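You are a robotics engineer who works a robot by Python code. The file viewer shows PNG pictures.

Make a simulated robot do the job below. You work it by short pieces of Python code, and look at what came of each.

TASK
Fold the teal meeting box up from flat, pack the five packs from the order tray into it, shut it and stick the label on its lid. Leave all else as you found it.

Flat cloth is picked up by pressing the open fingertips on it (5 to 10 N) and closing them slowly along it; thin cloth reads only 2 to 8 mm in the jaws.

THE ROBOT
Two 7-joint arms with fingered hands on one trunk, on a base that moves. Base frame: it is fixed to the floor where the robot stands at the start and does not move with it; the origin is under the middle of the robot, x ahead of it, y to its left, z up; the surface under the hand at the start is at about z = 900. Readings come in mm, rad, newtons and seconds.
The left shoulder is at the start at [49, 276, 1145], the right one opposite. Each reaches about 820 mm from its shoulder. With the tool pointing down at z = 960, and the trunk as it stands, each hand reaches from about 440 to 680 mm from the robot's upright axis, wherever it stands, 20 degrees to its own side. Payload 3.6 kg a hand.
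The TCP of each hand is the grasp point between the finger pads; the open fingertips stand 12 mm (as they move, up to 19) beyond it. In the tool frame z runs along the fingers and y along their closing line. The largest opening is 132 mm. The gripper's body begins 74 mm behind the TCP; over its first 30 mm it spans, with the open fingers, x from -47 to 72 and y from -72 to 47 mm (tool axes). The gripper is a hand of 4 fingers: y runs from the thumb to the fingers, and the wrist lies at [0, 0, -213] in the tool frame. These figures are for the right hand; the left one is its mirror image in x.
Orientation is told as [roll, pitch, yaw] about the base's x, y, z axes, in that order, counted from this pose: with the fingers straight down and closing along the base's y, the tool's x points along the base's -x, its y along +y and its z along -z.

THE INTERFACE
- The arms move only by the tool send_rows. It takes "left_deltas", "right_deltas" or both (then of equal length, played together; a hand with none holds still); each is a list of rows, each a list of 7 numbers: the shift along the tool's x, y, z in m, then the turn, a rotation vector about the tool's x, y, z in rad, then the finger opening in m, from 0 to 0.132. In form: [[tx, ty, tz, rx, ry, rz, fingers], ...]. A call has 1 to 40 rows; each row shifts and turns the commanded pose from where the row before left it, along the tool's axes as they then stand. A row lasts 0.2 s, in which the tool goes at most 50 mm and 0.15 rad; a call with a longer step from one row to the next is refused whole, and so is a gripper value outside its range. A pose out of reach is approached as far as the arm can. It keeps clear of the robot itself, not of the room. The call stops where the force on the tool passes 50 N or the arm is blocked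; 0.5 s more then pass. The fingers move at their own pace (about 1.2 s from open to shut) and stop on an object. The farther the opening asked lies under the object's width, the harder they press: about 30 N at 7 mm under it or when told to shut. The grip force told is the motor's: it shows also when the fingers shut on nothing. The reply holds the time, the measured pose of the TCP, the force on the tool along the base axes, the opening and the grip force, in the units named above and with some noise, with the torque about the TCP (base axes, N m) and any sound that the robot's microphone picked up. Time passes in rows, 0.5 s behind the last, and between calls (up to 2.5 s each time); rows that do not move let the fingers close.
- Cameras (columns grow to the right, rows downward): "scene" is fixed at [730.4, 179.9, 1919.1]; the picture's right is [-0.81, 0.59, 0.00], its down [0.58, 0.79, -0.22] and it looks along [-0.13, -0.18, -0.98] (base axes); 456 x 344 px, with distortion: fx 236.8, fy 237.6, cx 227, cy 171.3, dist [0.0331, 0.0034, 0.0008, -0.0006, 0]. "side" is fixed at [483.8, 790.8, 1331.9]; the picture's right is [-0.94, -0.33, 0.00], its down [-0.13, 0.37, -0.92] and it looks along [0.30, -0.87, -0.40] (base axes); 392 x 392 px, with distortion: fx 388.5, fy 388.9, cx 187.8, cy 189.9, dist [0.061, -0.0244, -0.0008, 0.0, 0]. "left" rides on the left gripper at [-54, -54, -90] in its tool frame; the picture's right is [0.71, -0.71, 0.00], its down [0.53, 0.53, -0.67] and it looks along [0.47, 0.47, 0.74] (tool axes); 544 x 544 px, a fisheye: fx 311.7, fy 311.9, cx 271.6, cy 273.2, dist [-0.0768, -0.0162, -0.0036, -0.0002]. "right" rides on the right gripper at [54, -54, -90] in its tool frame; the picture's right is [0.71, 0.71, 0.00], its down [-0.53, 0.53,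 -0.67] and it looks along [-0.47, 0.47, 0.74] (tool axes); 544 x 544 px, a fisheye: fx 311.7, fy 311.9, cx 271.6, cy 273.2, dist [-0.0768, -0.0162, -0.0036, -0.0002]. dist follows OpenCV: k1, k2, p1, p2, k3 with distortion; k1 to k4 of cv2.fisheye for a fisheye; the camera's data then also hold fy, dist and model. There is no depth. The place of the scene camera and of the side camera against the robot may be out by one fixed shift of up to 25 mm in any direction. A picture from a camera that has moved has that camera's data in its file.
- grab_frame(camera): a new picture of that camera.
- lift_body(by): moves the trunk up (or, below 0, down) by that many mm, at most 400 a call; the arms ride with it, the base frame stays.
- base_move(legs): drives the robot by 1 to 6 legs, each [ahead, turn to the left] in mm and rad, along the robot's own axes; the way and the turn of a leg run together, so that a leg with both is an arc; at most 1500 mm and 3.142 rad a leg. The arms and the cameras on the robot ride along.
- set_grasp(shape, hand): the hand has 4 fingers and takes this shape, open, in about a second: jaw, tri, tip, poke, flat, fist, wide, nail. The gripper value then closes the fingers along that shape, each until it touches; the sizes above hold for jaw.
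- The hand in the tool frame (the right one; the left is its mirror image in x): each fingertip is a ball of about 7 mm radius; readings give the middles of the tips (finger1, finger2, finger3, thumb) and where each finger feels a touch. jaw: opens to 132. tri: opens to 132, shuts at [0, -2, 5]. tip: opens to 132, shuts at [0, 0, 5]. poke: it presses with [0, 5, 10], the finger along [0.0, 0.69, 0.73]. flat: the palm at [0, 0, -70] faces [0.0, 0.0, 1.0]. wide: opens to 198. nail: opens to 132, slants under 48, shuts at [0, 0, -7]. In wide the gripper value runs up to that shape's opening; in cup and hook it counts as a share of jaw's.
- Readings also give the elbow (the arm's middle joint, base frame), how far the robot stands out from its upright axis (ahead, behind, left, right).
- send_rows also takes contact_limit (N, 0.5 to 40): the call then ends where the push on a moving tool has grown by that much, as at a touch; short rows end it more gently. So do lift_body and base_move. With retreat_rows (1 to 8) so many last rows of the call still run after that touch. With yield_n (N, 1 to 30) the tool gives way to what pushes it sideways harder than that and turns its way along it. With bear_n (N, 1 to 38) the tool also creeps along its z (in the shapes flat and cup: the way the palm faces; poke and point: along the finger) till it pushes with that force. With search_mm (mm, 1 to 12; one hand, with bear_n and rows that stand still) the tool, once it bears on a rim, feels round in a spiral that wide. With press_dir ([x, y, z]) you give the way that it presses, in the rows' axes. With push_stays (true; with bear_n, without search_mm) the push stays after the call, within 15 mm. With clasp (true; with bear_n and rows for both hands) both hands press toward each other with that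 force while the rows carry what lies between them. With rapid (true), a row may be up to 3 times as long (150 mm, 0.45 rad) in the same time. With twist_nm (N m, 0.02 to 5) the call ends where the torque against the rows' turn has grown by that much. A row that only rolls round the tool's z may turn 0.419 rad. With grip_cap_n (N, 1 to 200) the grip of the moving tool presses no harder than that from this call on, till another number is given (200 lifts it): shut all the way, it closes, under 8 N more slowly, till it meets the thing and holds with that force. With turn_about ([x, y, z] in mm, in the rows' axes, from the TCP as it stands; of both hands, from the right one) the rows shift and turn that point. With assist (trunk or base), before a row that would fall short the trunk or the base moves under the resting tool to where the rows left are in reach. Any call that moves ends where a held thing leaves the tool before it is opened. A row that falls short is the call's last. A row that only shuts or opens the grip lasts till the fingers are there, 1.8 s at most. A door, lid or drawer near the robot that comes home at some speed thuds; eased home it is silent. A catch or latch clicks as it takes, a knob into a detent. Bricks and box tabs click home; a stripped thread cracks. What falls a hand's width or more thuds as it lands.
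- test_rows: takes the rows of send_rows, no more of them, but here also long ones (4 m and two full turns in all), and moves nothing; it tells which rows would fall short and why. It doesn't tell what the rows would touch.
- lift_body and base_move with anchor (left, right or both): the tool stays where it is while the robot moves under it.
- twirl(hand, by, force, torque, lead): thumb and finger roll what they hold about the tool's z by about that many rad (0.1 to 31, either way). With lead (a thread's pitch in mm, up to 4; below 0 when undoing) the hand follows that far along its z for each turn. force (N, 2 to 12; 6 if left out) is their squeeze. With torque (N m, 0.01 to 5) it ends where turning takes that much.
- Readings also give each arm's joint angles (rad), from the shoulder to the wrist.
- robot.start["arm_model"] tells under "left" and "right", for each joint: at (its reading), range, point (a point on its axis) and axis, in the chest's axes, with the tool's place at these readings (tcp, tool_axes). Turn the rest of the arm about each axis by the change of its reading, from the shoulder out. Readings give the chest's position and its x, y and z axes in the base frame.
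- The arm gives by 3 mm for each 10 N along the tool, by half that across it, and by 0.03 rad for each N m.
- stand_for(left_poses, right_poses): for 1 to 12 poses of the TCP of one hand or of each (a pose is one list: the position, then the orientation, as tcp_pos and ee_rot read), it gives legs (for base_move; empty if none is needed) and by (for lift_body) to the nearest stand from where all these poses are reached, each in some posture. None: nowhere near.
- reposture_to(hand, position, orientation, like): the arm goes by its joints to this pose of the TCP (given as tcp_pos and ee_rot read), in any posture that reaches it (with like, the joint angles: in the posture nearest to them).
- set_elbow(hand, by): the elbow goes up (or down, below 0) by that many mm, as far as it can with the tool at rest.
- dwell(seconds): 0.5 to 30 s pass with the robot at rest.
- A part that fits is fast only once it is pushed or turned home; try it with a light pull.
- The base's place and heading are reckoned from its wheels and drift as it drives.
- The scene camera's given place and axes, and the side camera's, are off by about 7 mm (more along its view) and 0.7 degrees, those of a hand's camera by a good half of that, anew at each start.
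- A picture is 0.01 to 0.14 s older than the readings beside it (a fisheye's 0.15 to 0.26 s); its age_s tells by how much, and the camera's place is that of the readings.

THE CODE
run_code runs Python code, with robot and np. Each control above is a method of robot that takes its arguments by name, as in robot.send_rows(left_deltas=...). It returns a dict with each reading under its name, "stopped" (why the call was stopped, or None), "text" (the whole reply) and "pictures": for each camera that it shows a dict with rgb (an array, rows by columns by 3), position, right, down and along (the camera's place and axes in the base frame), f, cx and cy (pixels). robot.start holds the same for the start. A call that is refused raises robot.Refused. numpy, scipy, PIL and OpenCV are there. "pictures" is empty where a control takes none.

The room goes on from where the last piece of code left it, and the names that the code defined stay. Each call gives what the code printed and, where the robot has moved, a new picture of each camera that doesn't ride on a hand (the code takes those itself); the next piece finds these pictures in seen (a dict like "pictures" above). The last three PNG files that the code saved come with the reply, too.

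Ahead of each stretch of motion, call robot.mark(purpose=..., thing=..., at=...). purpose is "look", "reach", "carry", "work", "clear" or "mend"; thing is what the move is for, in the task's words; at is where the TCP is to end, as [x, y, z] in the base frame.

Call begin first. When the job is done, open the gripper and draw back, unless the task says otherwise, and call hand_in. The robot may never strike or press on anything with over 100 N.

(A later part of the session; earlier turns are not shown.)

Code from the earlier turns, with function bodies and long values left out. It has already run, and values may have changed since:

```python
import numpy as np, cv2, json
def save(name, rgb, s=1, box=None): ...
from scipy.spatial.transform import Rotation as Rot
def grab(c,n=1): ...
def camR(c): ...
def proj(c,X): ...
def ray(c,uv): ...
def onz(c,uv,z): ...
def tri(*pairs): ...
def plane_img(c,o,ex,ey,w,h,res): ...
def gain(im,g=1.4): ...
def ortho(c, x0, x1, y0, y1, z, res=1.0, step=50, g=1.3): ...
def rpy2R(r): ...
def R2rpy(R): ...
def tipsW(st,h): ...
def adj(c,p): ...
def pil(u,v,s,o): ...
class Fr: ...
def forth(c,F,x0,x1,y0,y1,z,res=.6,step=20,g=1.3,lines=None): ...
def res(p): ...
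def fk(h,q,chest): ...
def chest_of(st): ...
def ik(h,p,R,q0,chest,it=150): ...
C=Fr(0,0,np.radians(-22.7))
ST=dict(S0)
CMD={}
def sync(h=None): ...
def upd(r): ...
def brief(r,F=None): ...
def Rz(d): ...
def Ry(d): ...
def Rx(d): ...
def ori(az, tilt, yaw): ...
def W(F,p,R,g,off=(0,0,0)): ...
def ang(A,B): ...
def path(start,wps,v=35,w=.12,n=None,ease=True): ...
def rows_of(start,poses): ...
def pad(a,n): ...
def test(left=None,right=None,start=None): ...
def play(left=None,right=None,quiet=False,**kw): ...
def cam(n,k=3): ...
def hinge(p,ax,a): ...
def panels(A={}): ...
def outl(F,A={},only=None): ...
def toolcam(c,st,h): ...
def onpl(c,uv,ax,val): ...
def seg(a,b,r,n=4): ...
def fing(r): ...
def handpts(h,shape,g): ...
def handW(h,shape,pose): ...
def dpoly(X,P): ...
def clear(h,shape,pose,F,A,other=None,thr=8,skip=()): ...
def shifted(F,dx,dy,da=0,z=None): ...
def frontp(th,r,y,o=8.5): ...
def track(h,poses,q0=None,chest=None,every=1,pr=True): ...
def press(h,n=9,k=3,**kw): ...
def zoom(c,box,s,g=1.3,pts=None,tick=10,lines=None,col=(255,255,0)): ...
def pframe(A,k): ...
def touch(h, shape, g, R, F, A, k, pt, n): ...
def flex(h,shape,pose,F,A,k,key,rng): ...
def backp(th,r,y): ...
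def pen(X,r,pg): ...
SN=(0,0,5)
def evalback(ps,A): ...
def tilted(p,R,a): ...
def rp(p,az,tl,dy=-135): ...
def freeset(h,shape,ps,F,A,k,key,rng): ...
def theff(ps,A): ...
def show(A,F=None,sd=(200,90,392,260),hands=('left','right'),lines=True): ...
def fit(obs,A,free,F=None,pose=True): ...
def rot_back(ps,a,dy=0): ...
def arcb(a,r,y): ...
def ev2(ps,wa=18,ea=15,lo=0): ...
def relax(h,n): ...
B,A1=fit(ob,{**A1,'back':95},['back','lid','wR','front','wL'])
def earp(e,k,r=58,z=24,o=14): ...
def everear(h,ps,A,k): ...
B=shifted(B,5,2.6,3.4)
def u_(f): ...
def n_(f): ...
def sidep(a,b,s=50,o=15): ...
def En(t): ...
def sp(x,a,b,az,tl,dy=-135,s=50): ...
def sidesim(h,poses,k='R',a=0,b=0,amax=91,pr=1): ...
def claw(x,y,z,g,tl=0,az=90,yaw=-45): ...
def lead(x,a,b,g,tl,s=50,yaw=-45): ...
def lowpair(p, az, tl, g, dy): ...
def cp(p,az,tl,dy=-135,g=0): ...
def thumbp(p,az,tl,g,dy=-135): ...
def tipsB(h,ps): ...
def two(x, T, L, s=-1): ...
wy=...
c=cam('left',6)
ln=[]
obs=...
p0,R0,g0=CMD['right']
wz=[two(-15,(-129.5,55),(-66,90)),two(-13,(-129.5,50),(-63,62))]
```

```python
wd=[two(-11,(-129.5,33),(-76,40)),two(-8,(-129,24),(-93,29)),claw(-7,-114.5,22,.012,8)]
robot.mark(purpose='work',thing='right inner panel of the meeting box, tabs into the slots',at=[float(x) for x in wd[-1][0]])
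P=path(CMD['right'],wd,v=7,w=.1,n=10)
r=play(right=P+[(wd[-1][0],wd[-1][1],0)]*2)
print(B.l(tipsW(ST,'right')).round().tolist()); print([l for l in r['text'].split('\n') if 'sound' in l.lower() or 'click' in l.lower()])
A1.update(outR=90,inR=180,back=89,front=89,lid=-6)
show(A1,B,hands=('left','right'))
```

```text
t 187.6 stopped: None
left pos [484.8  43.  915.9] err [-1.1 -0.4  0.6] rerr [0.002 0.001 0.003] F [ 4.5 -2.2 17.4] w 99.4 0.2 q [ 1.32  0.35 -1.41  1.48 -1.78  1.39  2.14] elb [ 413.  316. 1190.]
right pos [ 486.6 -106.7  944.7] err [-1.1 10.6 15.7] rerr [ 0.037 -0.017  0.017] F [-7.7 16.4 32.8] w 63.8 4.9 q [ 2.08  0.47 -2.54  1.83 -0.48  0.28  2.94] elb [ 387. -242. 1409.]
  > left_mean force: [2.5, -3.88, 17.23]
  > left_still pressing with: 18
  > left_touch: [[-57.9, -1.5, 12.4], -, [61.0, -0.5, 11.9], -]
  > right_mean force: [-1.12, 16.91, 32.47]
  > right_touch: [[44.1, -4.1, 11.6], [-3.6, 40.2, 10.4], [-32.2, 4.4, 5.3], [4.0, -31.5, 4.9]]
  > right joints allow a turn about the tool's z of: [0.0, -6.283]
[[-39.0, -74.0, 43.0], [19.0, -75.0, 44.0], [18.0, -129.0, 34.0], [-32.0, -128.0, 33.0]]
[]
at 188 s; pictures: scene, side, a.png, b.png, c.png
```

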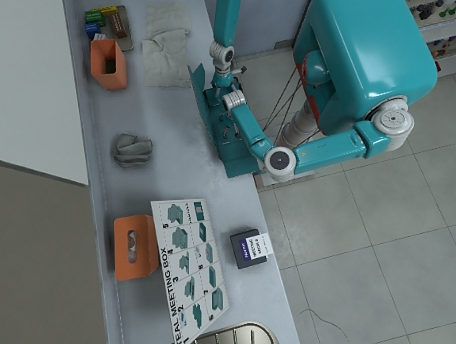

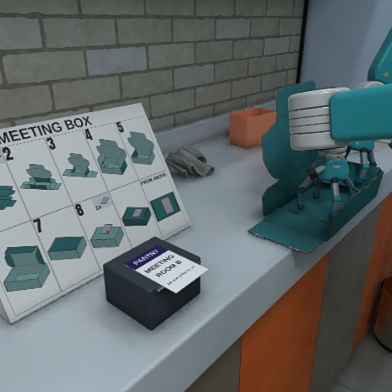

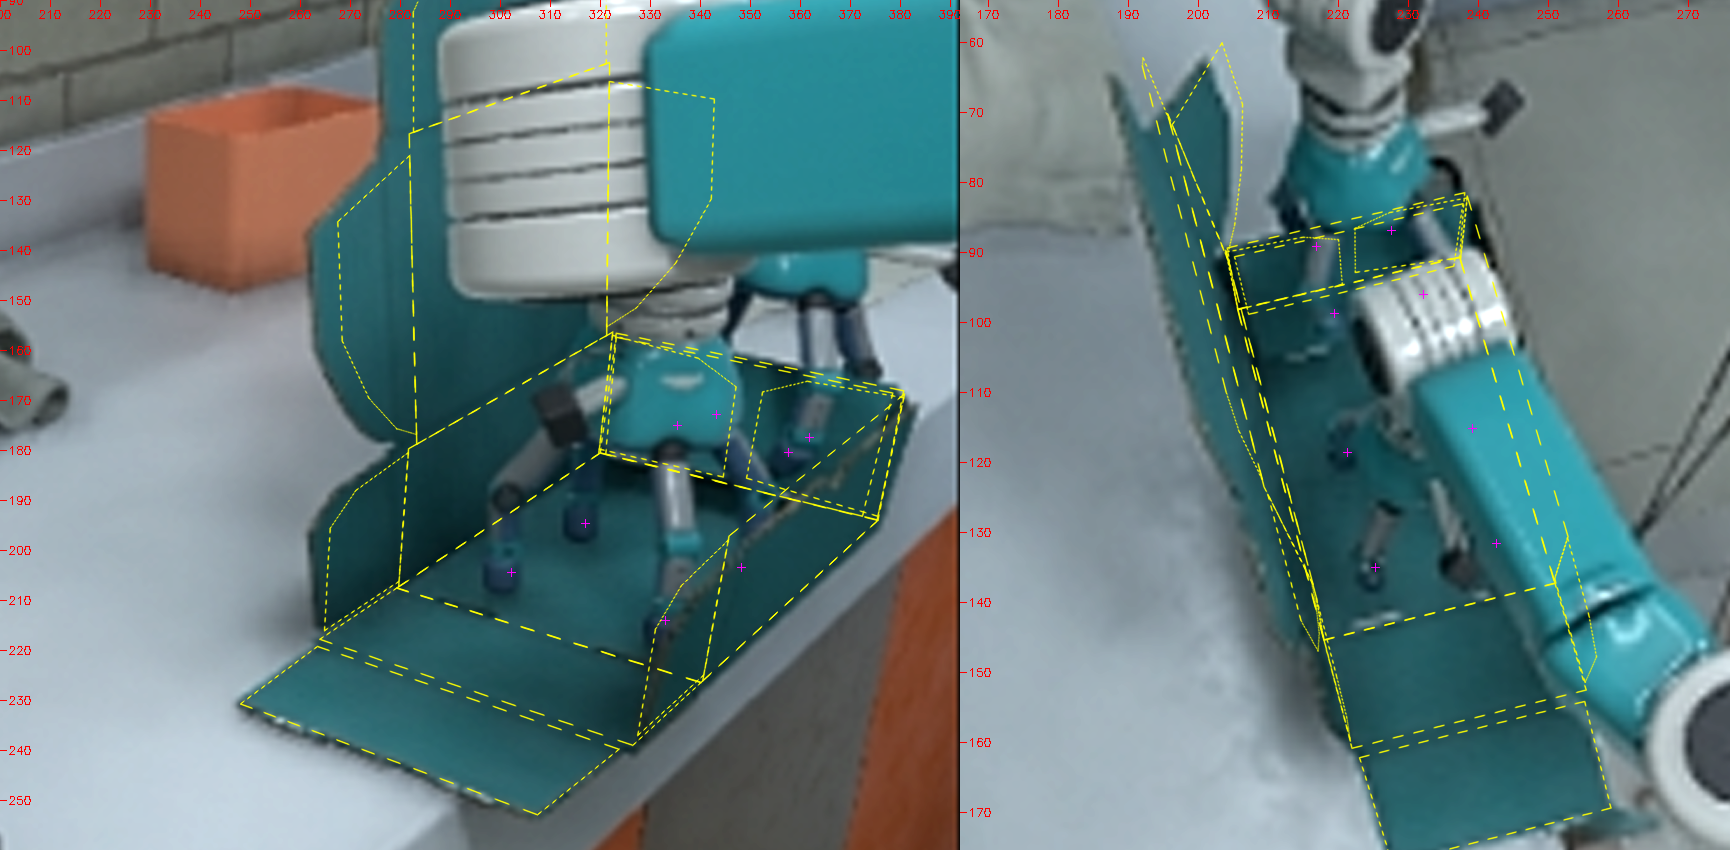

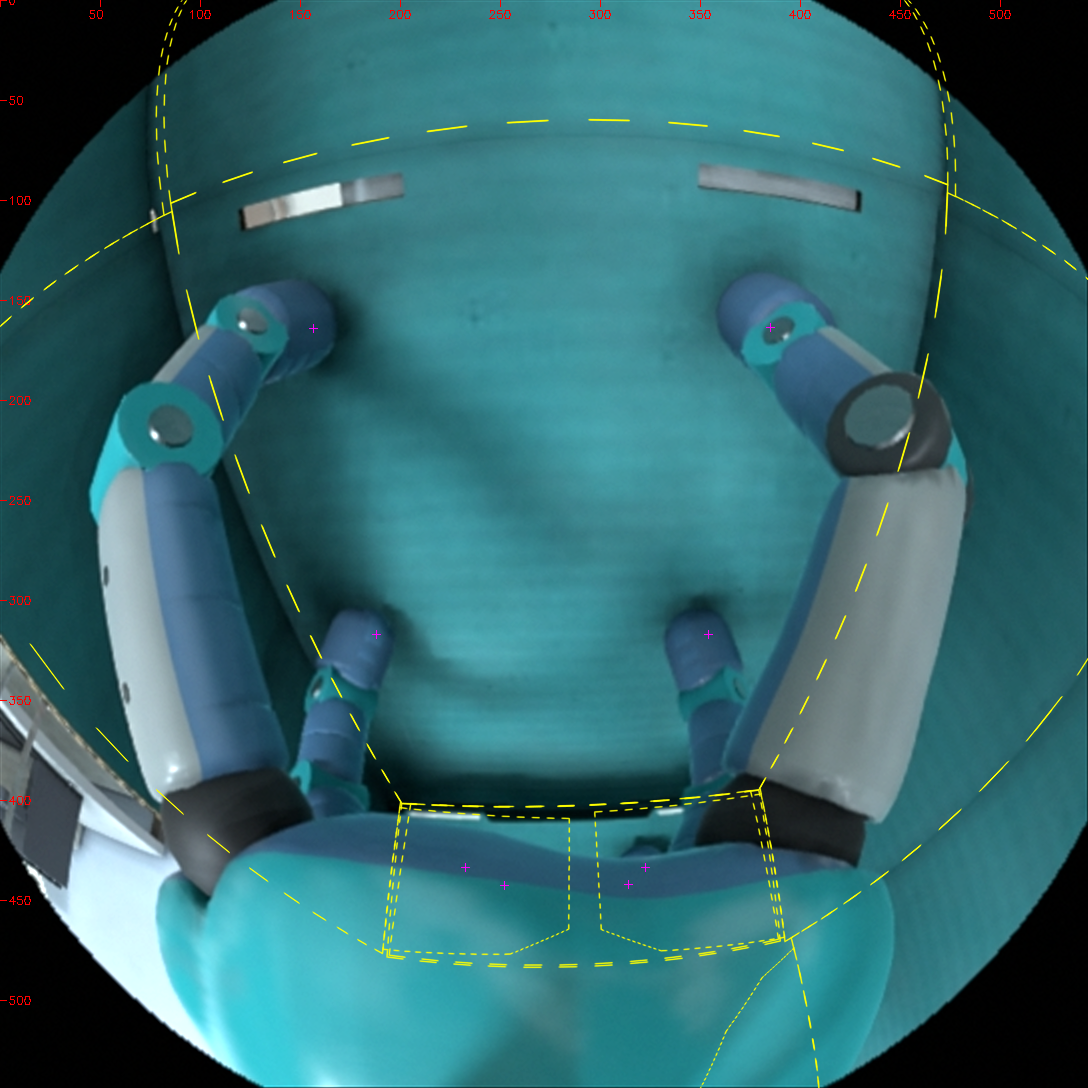

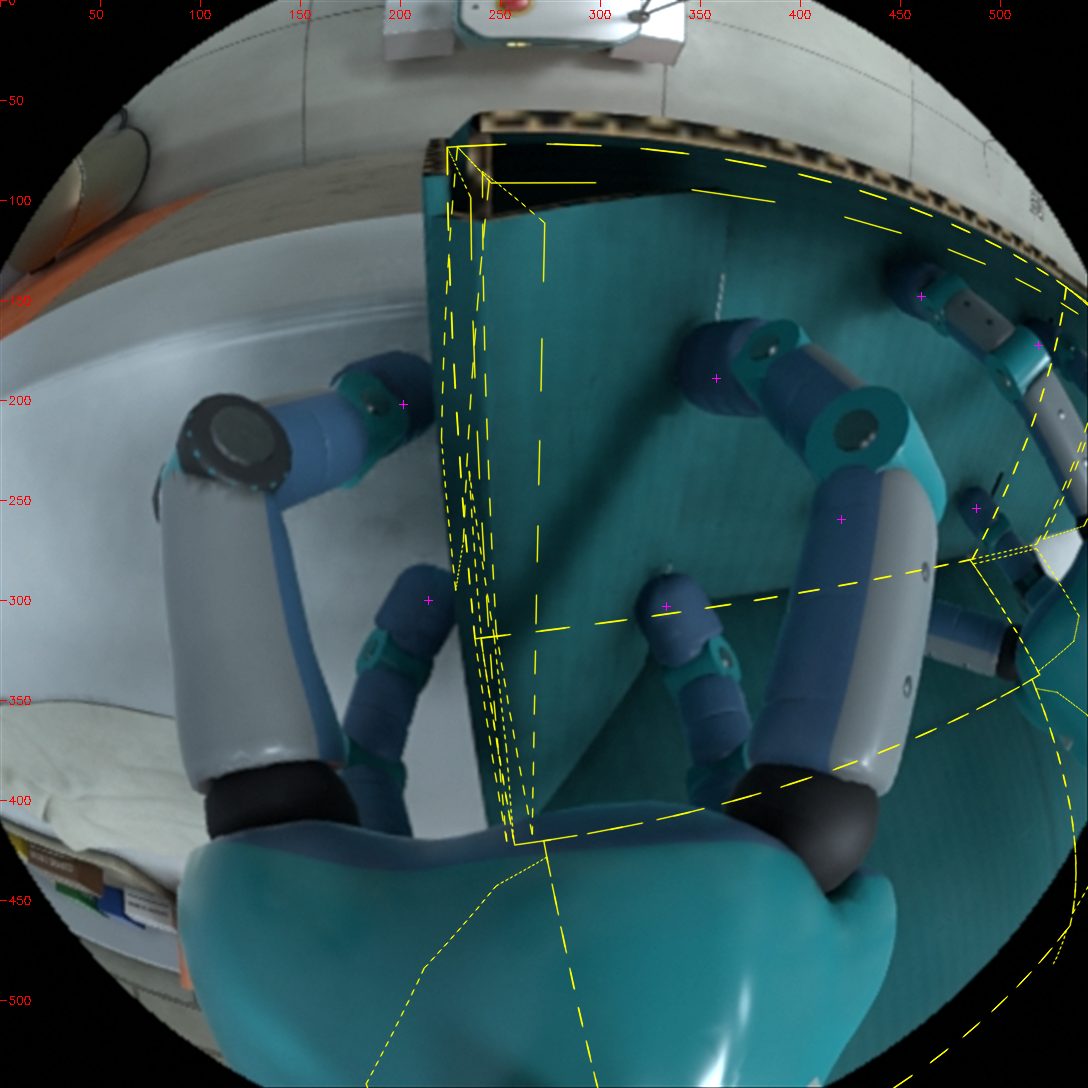

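```python
c=cam('right',6)
save('a.png',zoom(c,(195,45,295,145),11,tick=10,g=1.8))
save('b.png',zoom(c,(200,300,340,420),8,tick=10,g=2.2))
obs=[('r',482,120,'front',0),('r',700,128,'front',(0,3)),('r',730,188,'inR',3),('r',600,205,'inR',(0,3)),('r',720,260,'inR',(2,3)),('r',580,770,'inR',(1,2)),('r',430,172,'outR',3),('r',460,640,'outR',(2,3)),('r',800,583,'floor',(1,2)),('d',237,702,'inL',2),('d',540,815,'inL',3),('l',88,207,'floor',3)]
B2,A2=fit(obs[:-1],dict(A1,inR=140,front=85),['front','outR','inR'])
c=cam('scene',12); save('c.png',zoom(c,(195,70,245,115),20,tick=5,g=1.6))
```

```text
shift [-1.4 -0.7 -0.1] {'front': 84.5, 'outR': 87.5, 'inR': 139.0} C [492.1  -2.7 902. ] 0.5
res [[0.4, -0.4], [-0.2, 0.0], [0.1, 0.2], [1.0, 0.0], [-0.5, 0.0], [2.1, 0.0], [0.1, 1.1], [-0.6, 0.0], [-2.6, 0.0], [1.7, 0.4], [-0.1, -0.1]]
at 188 s; pictures: a.png, b.png, c.png
```

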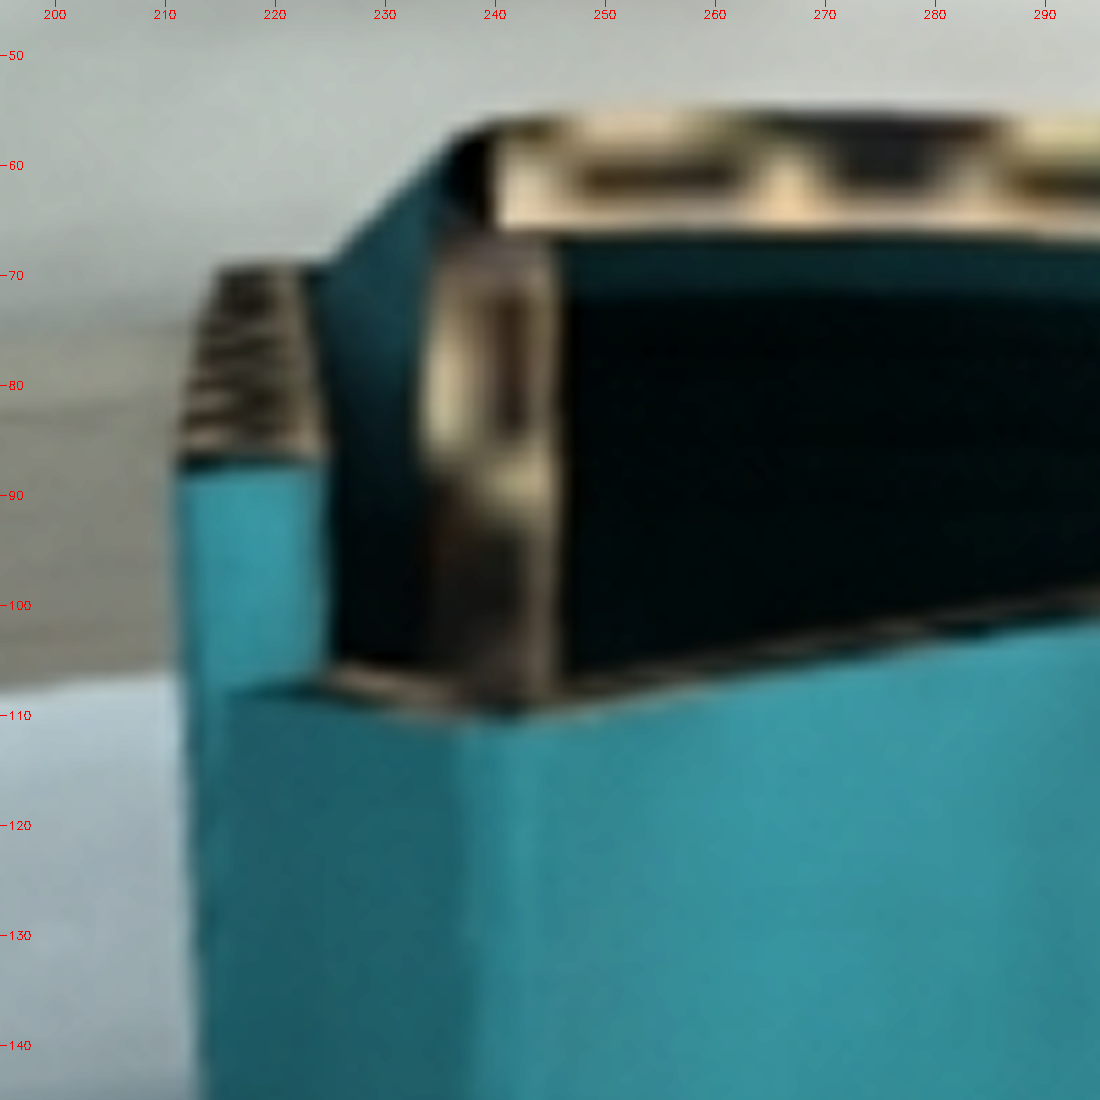

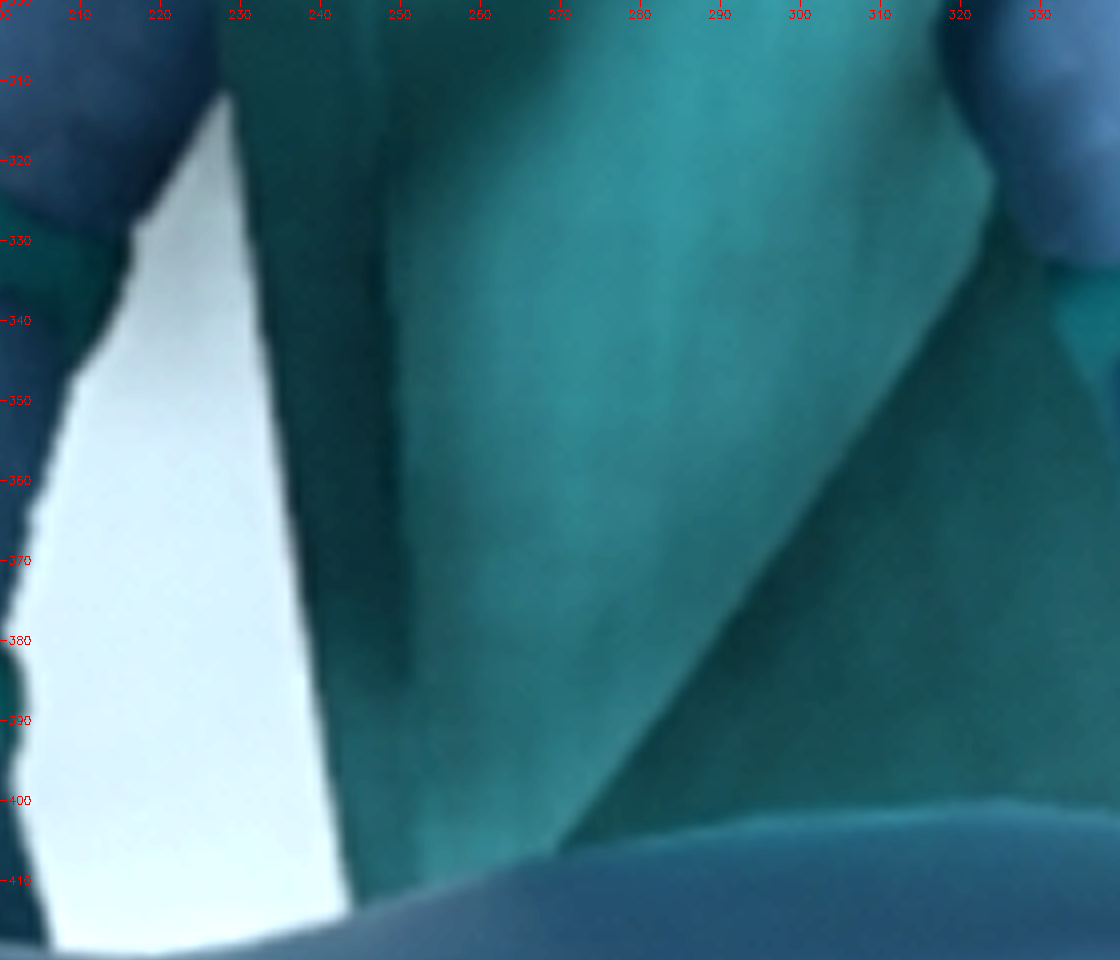

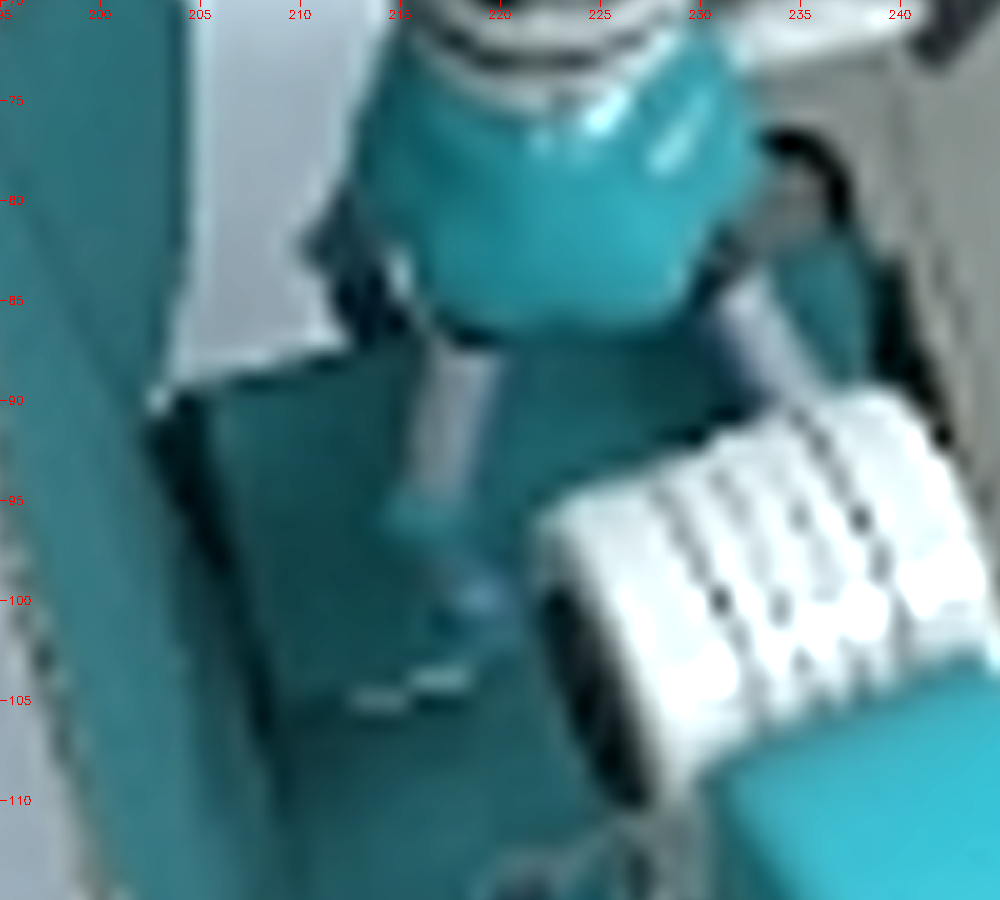

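```python
B=shifted(B,-1.2,-.6,0); A1.update(front=84.5,back=81.5,lid=-6,outR=87.5,inR=139,ebR=90,efR=90,wR=36)
def lc(p,tl=0,g=.1,az=0,yaw=135): return W(B,p,ori(az,tl,yaw),g,SN)
sv=CMD['left']; relax('left',18); print(tipsB('left',CMD['left']).tolist(),B.l(tipsW(ST,'left')).round().tolist())
l1=[lc((-9,45,55)),lc((-33,42,93)),lc((-58,40,84)),lc((-57,38,62))]; l2=[lc((-43.5,38,60))]
l3=[lc((-52,38,95)),lc((-25,30,215),14),lc((30,22,285),26),lc((112,18,284),28),lc((118,18,248),28)]; l4=[lc((45,18,250),28)]
RM=(np.array(ST['right_tcp_pos']),CMD['right'][1],.06)
P1=path(CMD['left'],l1,v=26); P2=path(l1[-1],l2,v=7); P3=path(l2[-1],l3,v=40); P4=path(l3[-1],l4,v=15)
for nm,P_,A in(('1',P1,A1),('2',P2,dict(A1,front=91)),('3',P3,dict(A1,front=90)),('4',P4[-1:],dict(A1,front=90,back=90,lid=3))):
    for i,ps in enumerate(P_):
        c_=clear('left','jaw',ps,B,A,other=('right','jaw',RM),thr=8)
        if c_: print(nm,i,c_)
print(clear('right','jaw',RM,B,dict(A1,back=90,lid=3),thr=15))
test(left=P1+P2+P3+P4); track('left',P1+P2+P3+P4,every=6)
```

```text
[[-45.0, 88.0, -1.0], [-49.0, 7.0, -1.0], [31.0, 3.0, -1.0], [35.0, 84.0, -1.0]] [[-44.0, 87.0, 9.0], [-50.0, 7.0, 9.0], [32.0, 3.0, 9.0], [34.0, 83.0, 9.0]]
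1 0 {'floor': (2, 'tip3'), 'counter': (5, 'tip3')}
1 6 {'front': (7, 'tip1')}
1 7 {'front': (6, 'f0')}
2 1 {'front': (7, 'tip1')}
2 2 {'front': (2, 'tip0')}
2 3 {'front': (1, 'tip1')}
3 0 {'front': (7, 'tip0')}
3 9 {'tuck': (0, 'f3')}
3 10 {'tuck': (-5, 'f2')}
4 0 {'tuck': (-3, 'f2')}
{'efR': (5, 'tip3'), 'ebR': (5, 'tip2'), 'outR': (2, 'tip2'), 'inR': (-5, 'tip1'), 'wR': (10, 'wrist')}
TEST 30 every row is in reach
left fingertips at the last pose, as now bent (base frame): [[486.0, -144.0, 1133.0], [455.0, -217.0, 1132.0], [521.0, -245.0, 1170.0], [550.0, -170.0, 1170.0]]
0 [485.  43. 917.] [ 1.35  0.35 -1.45  1.49 -1.76  1.36  2.17] marg 0.65 j6 err 0 0.00 sw 481 elb [ 411.  316. 1195.]
6 [434.  36. 977.] [ 1.59  0.42 -1.57  1.74 -1.57  1.27  2.42] marg 0.58 j7 err 0 0.00 sw 432 elb [ 419.  312. 1274.]
12 [442.  35. 985.] [ 1.66  0.42 -1.63  1.71 -1.49  1.21  2.38] marg 0.62 j7 err 0 0.00 sw 438 elb [ 418.  306. 1297.]
18 [ 513.   20. 1190.] [ 2.09  0.53 -1.57  1.7  -1.48  1.32  2.4 ] marg 0.61 j7 err 0 0.00 sw 439 elb [ 373.  299. 1437.]
24 [ 589.   16. 1155.] [ 1.99  0.44 -1.62  1.46 -1.59  1.25  2.25] marg 0.75 j7 err 0 0.00 sw 486 elb [ 392.  282. 1398.]
29 [ 535.   16. 1156.] [ 2.03  0.49 -1.6   1.68 -1.61  1.28  2.43] marg 0.57 j7 err 0 0.00 sw 445 elb [ 385.  291. 1414.]
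at 188 s; pictures: scene, side
```

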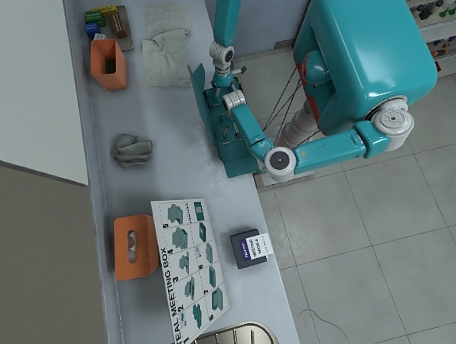

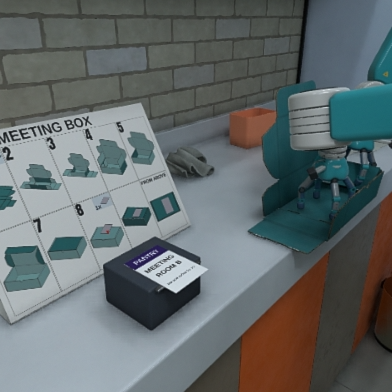

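```python
p0,R0,g0=CMD['right']; Rm=Rot.from_rotvec([0,0,0]).as_matrix()
rt=(p0+C.R@np.array([0,9.5,5.]),R0,g0)
PR=path(CMD['right'],[rt],n=2)
robot.mark(purpose='work',thing='front wall of the meeting box',at=[float(x) for x in l2[-1][0]])
r=play(left=[CMD['left']]+P1+P2,right=PR)
A1.update(front=90)
show(A1,B)
```

```text
t 191.1 stopped: None
left pos [449.3  36.3 966.5] err [ 1.   1.4 -0.5] rerr [ 0.004  0.001 -0.008] F [-0.3 -0.  -0.6] w 99.6 0.0 q [ 1.39  0.39 -1.36  1.68 -1.74  1.48  2.34] elb [ 419.  323. 1215.]
right pos [ 487.7 -104.8  944.4] err [ 0.   3.  10.4] rerr [ 0.02  -0.014  0.007] F [-5.   2.9 21.8] w 64.8 5.6 q [ 2.09  0.44 -2.55  1.83 -0.47  0.29  2.96] elb [ 387. -231. 1408.]
  > left_touch: [-, [4.1, 53.5, 5.0], -, -]
  > right_touch: [[43.3, -4.4, 11.9], [-3.4, 41.1, 12.5], [-32.8, 3.4, 4.2], [3.0, -31.4, 5.4]]
  > left joints allow a turn about the tool's z of: [5.236, -0.873]
  > right joints allow a turn about the tool's z of: [0.0, -6.283]
at 191 s; pictures: scene, side, a.png, b.png, c.png
```

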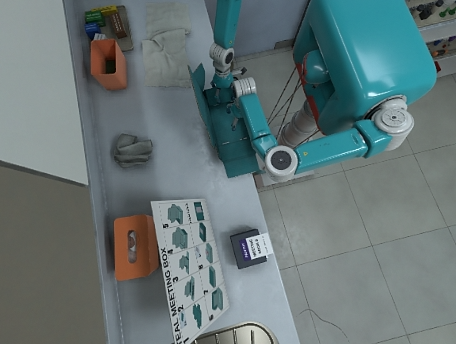

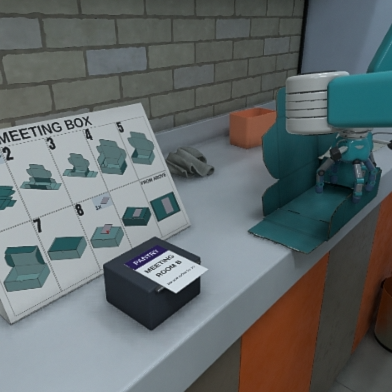

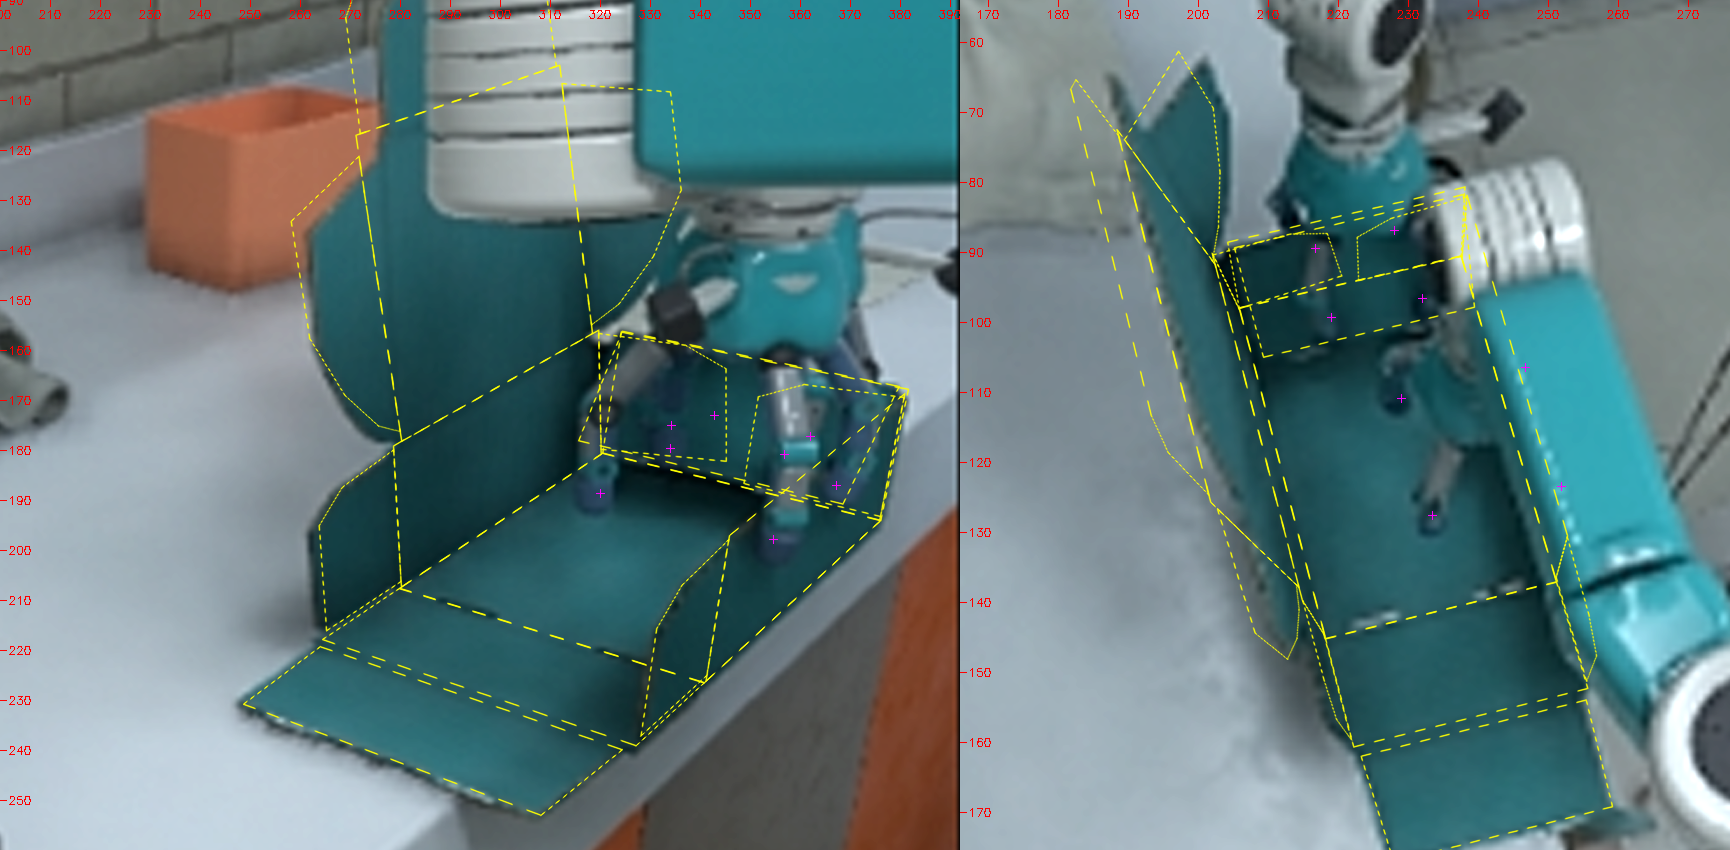

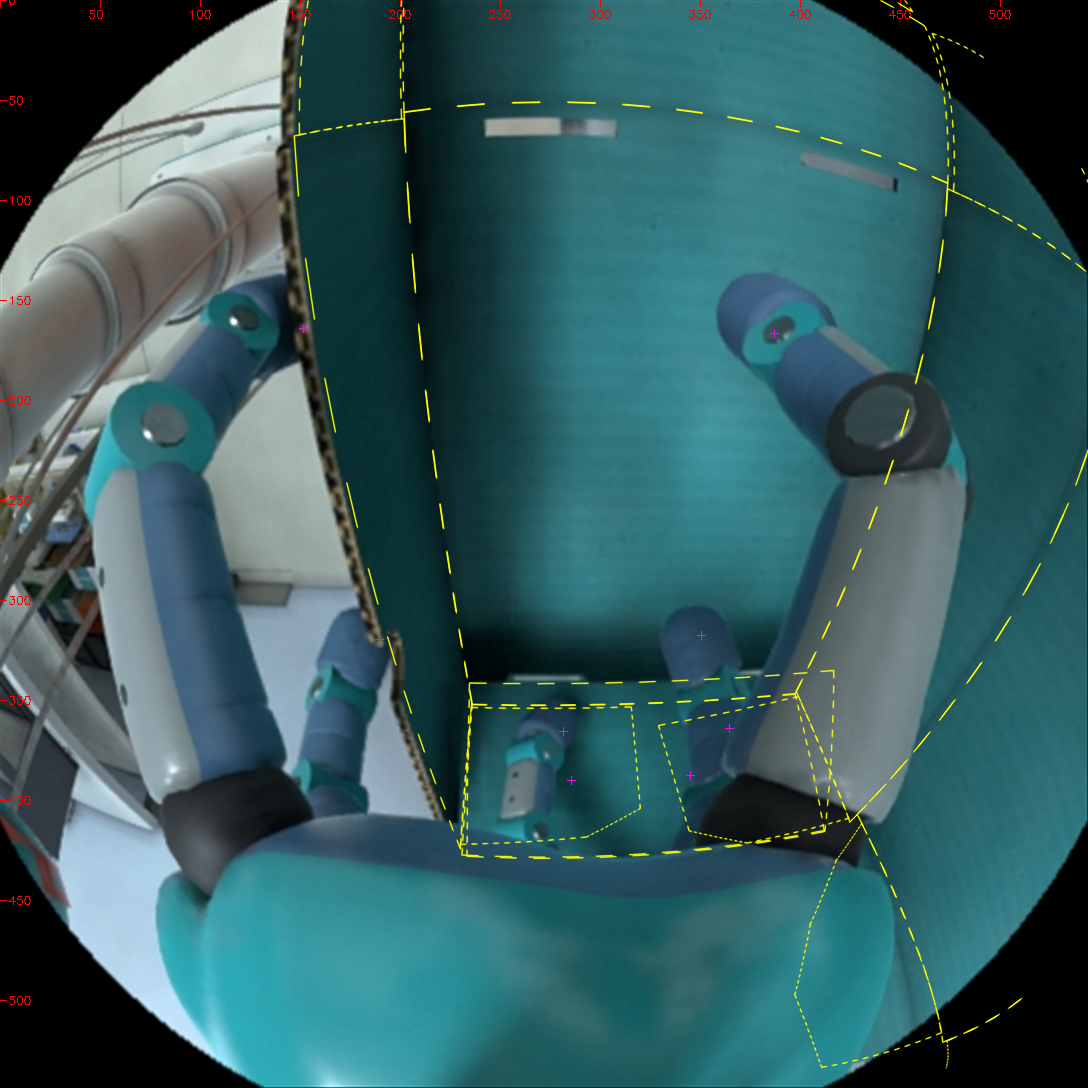

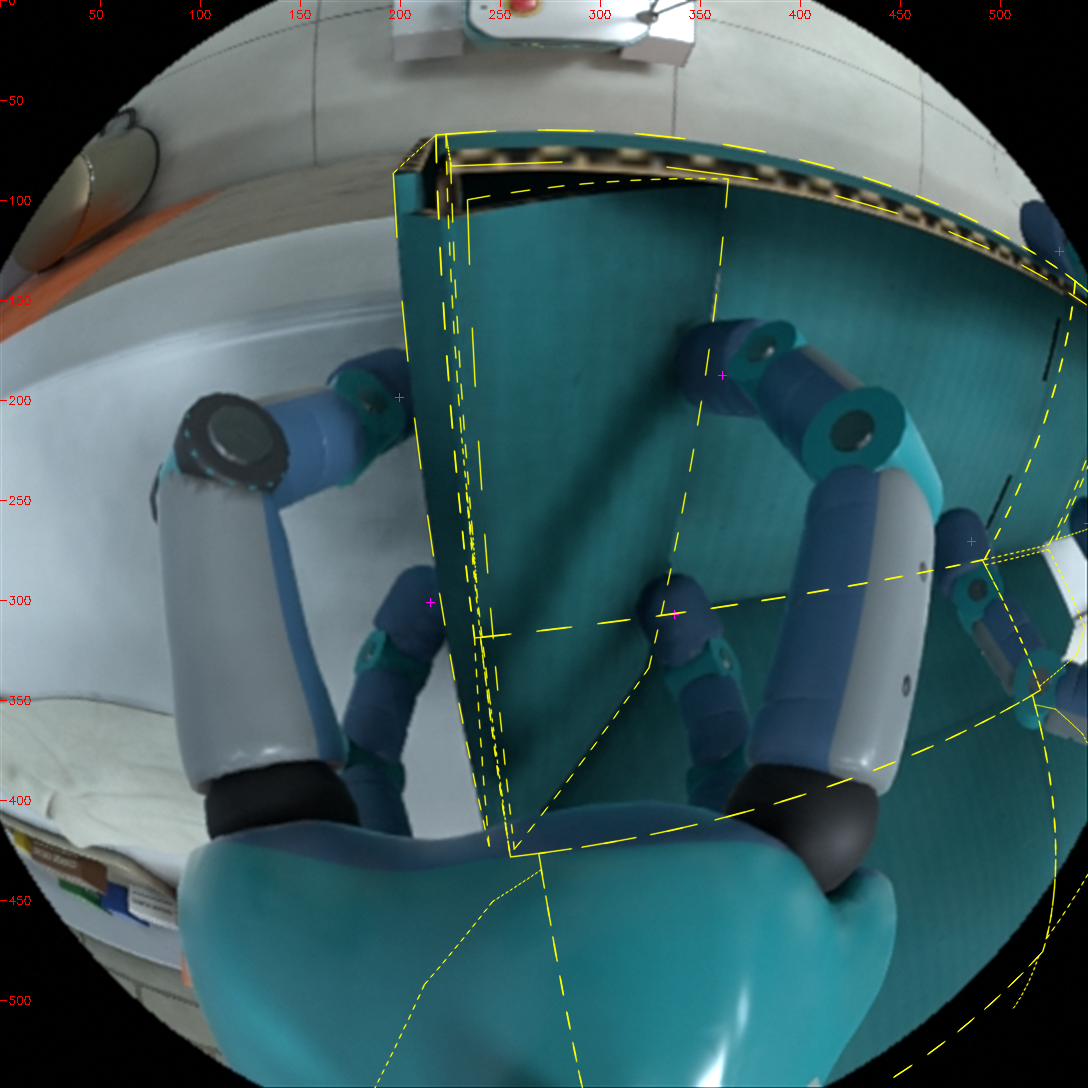

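```python
A1.update(lid=-2)
l2b=lc((-41.3,38,60))
l3=[lc((-50,38,92)),lc((-25,28,215),10),lc((28,18,292),17),lc((104,14,294),18),lc((110,14,258),18)]; l4=[lc((48,14,260),18)]
P3=path(CMD['left'],[l2b],n=1)+[l2b]+path(l2b,l3,v=38); P4=path(l3[-1],l4,v=14)
for i,ps in enumerate(P3[2:]):
    c_=clear('left','jaw',ps,B,A1,other=('right','jaw',RM),thr=6)
    if c_: print(i,c_)
robot.mark(purpose='reach',thing='lid of the meeting box, to stand the back wall upright',at=[float(x) for x in l3[-1][0]])
r=play(left=P3,quiet=True)
robot.mark(purpose='work',thing='lid and back wall of the meeting box',at=[float(x) for x in l4[-1][0]])
r=play(left=P4)
A1.update(lid=10,tuck=5)
show(A1,B,sd=(200,50,392,260))
```

```text
0 {'front': (5, 'tip1')}
t 195.7 stopped: None
left pos [ 541.1   12.5 1166.1] err [ 2.5  0.6 -0.7] rerr [ 0.006  0.01  -0.002] F [ 0.4 -0.5 -0.7] w 99.6 0.1 q [ 1.75  0.41 -1.2   1.49 -1.68  1.64  2.22] elb [ 415.  291. 1334.]
right pos [ 488.1 -104.9  943.9] err [0.4 2.9 9.9] rerr [ 0.018 -0.015  0.007] F [-3.6  2.5 20.9] w 64.7 4.6 q [ 2.09  0.44 -2.55  1.83 -0.47  0.29  2.96] elb [ 394. -231. 1412.]
  > left_touch: [-, -, -, [-4.9, -54.7, -14.8]]
  > right_touch: [[43.6, -3.2, 12.2], [-4.0, 40.5, 12.6], [-33.4, 3.3, 5.4], [3.2, -31.8, 4.8]]
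  > left joints allow a turn about the tool's z of: [5.236, -0.873]
at 196 s; pictures: scene, side, a.png, b.png, c.png
```

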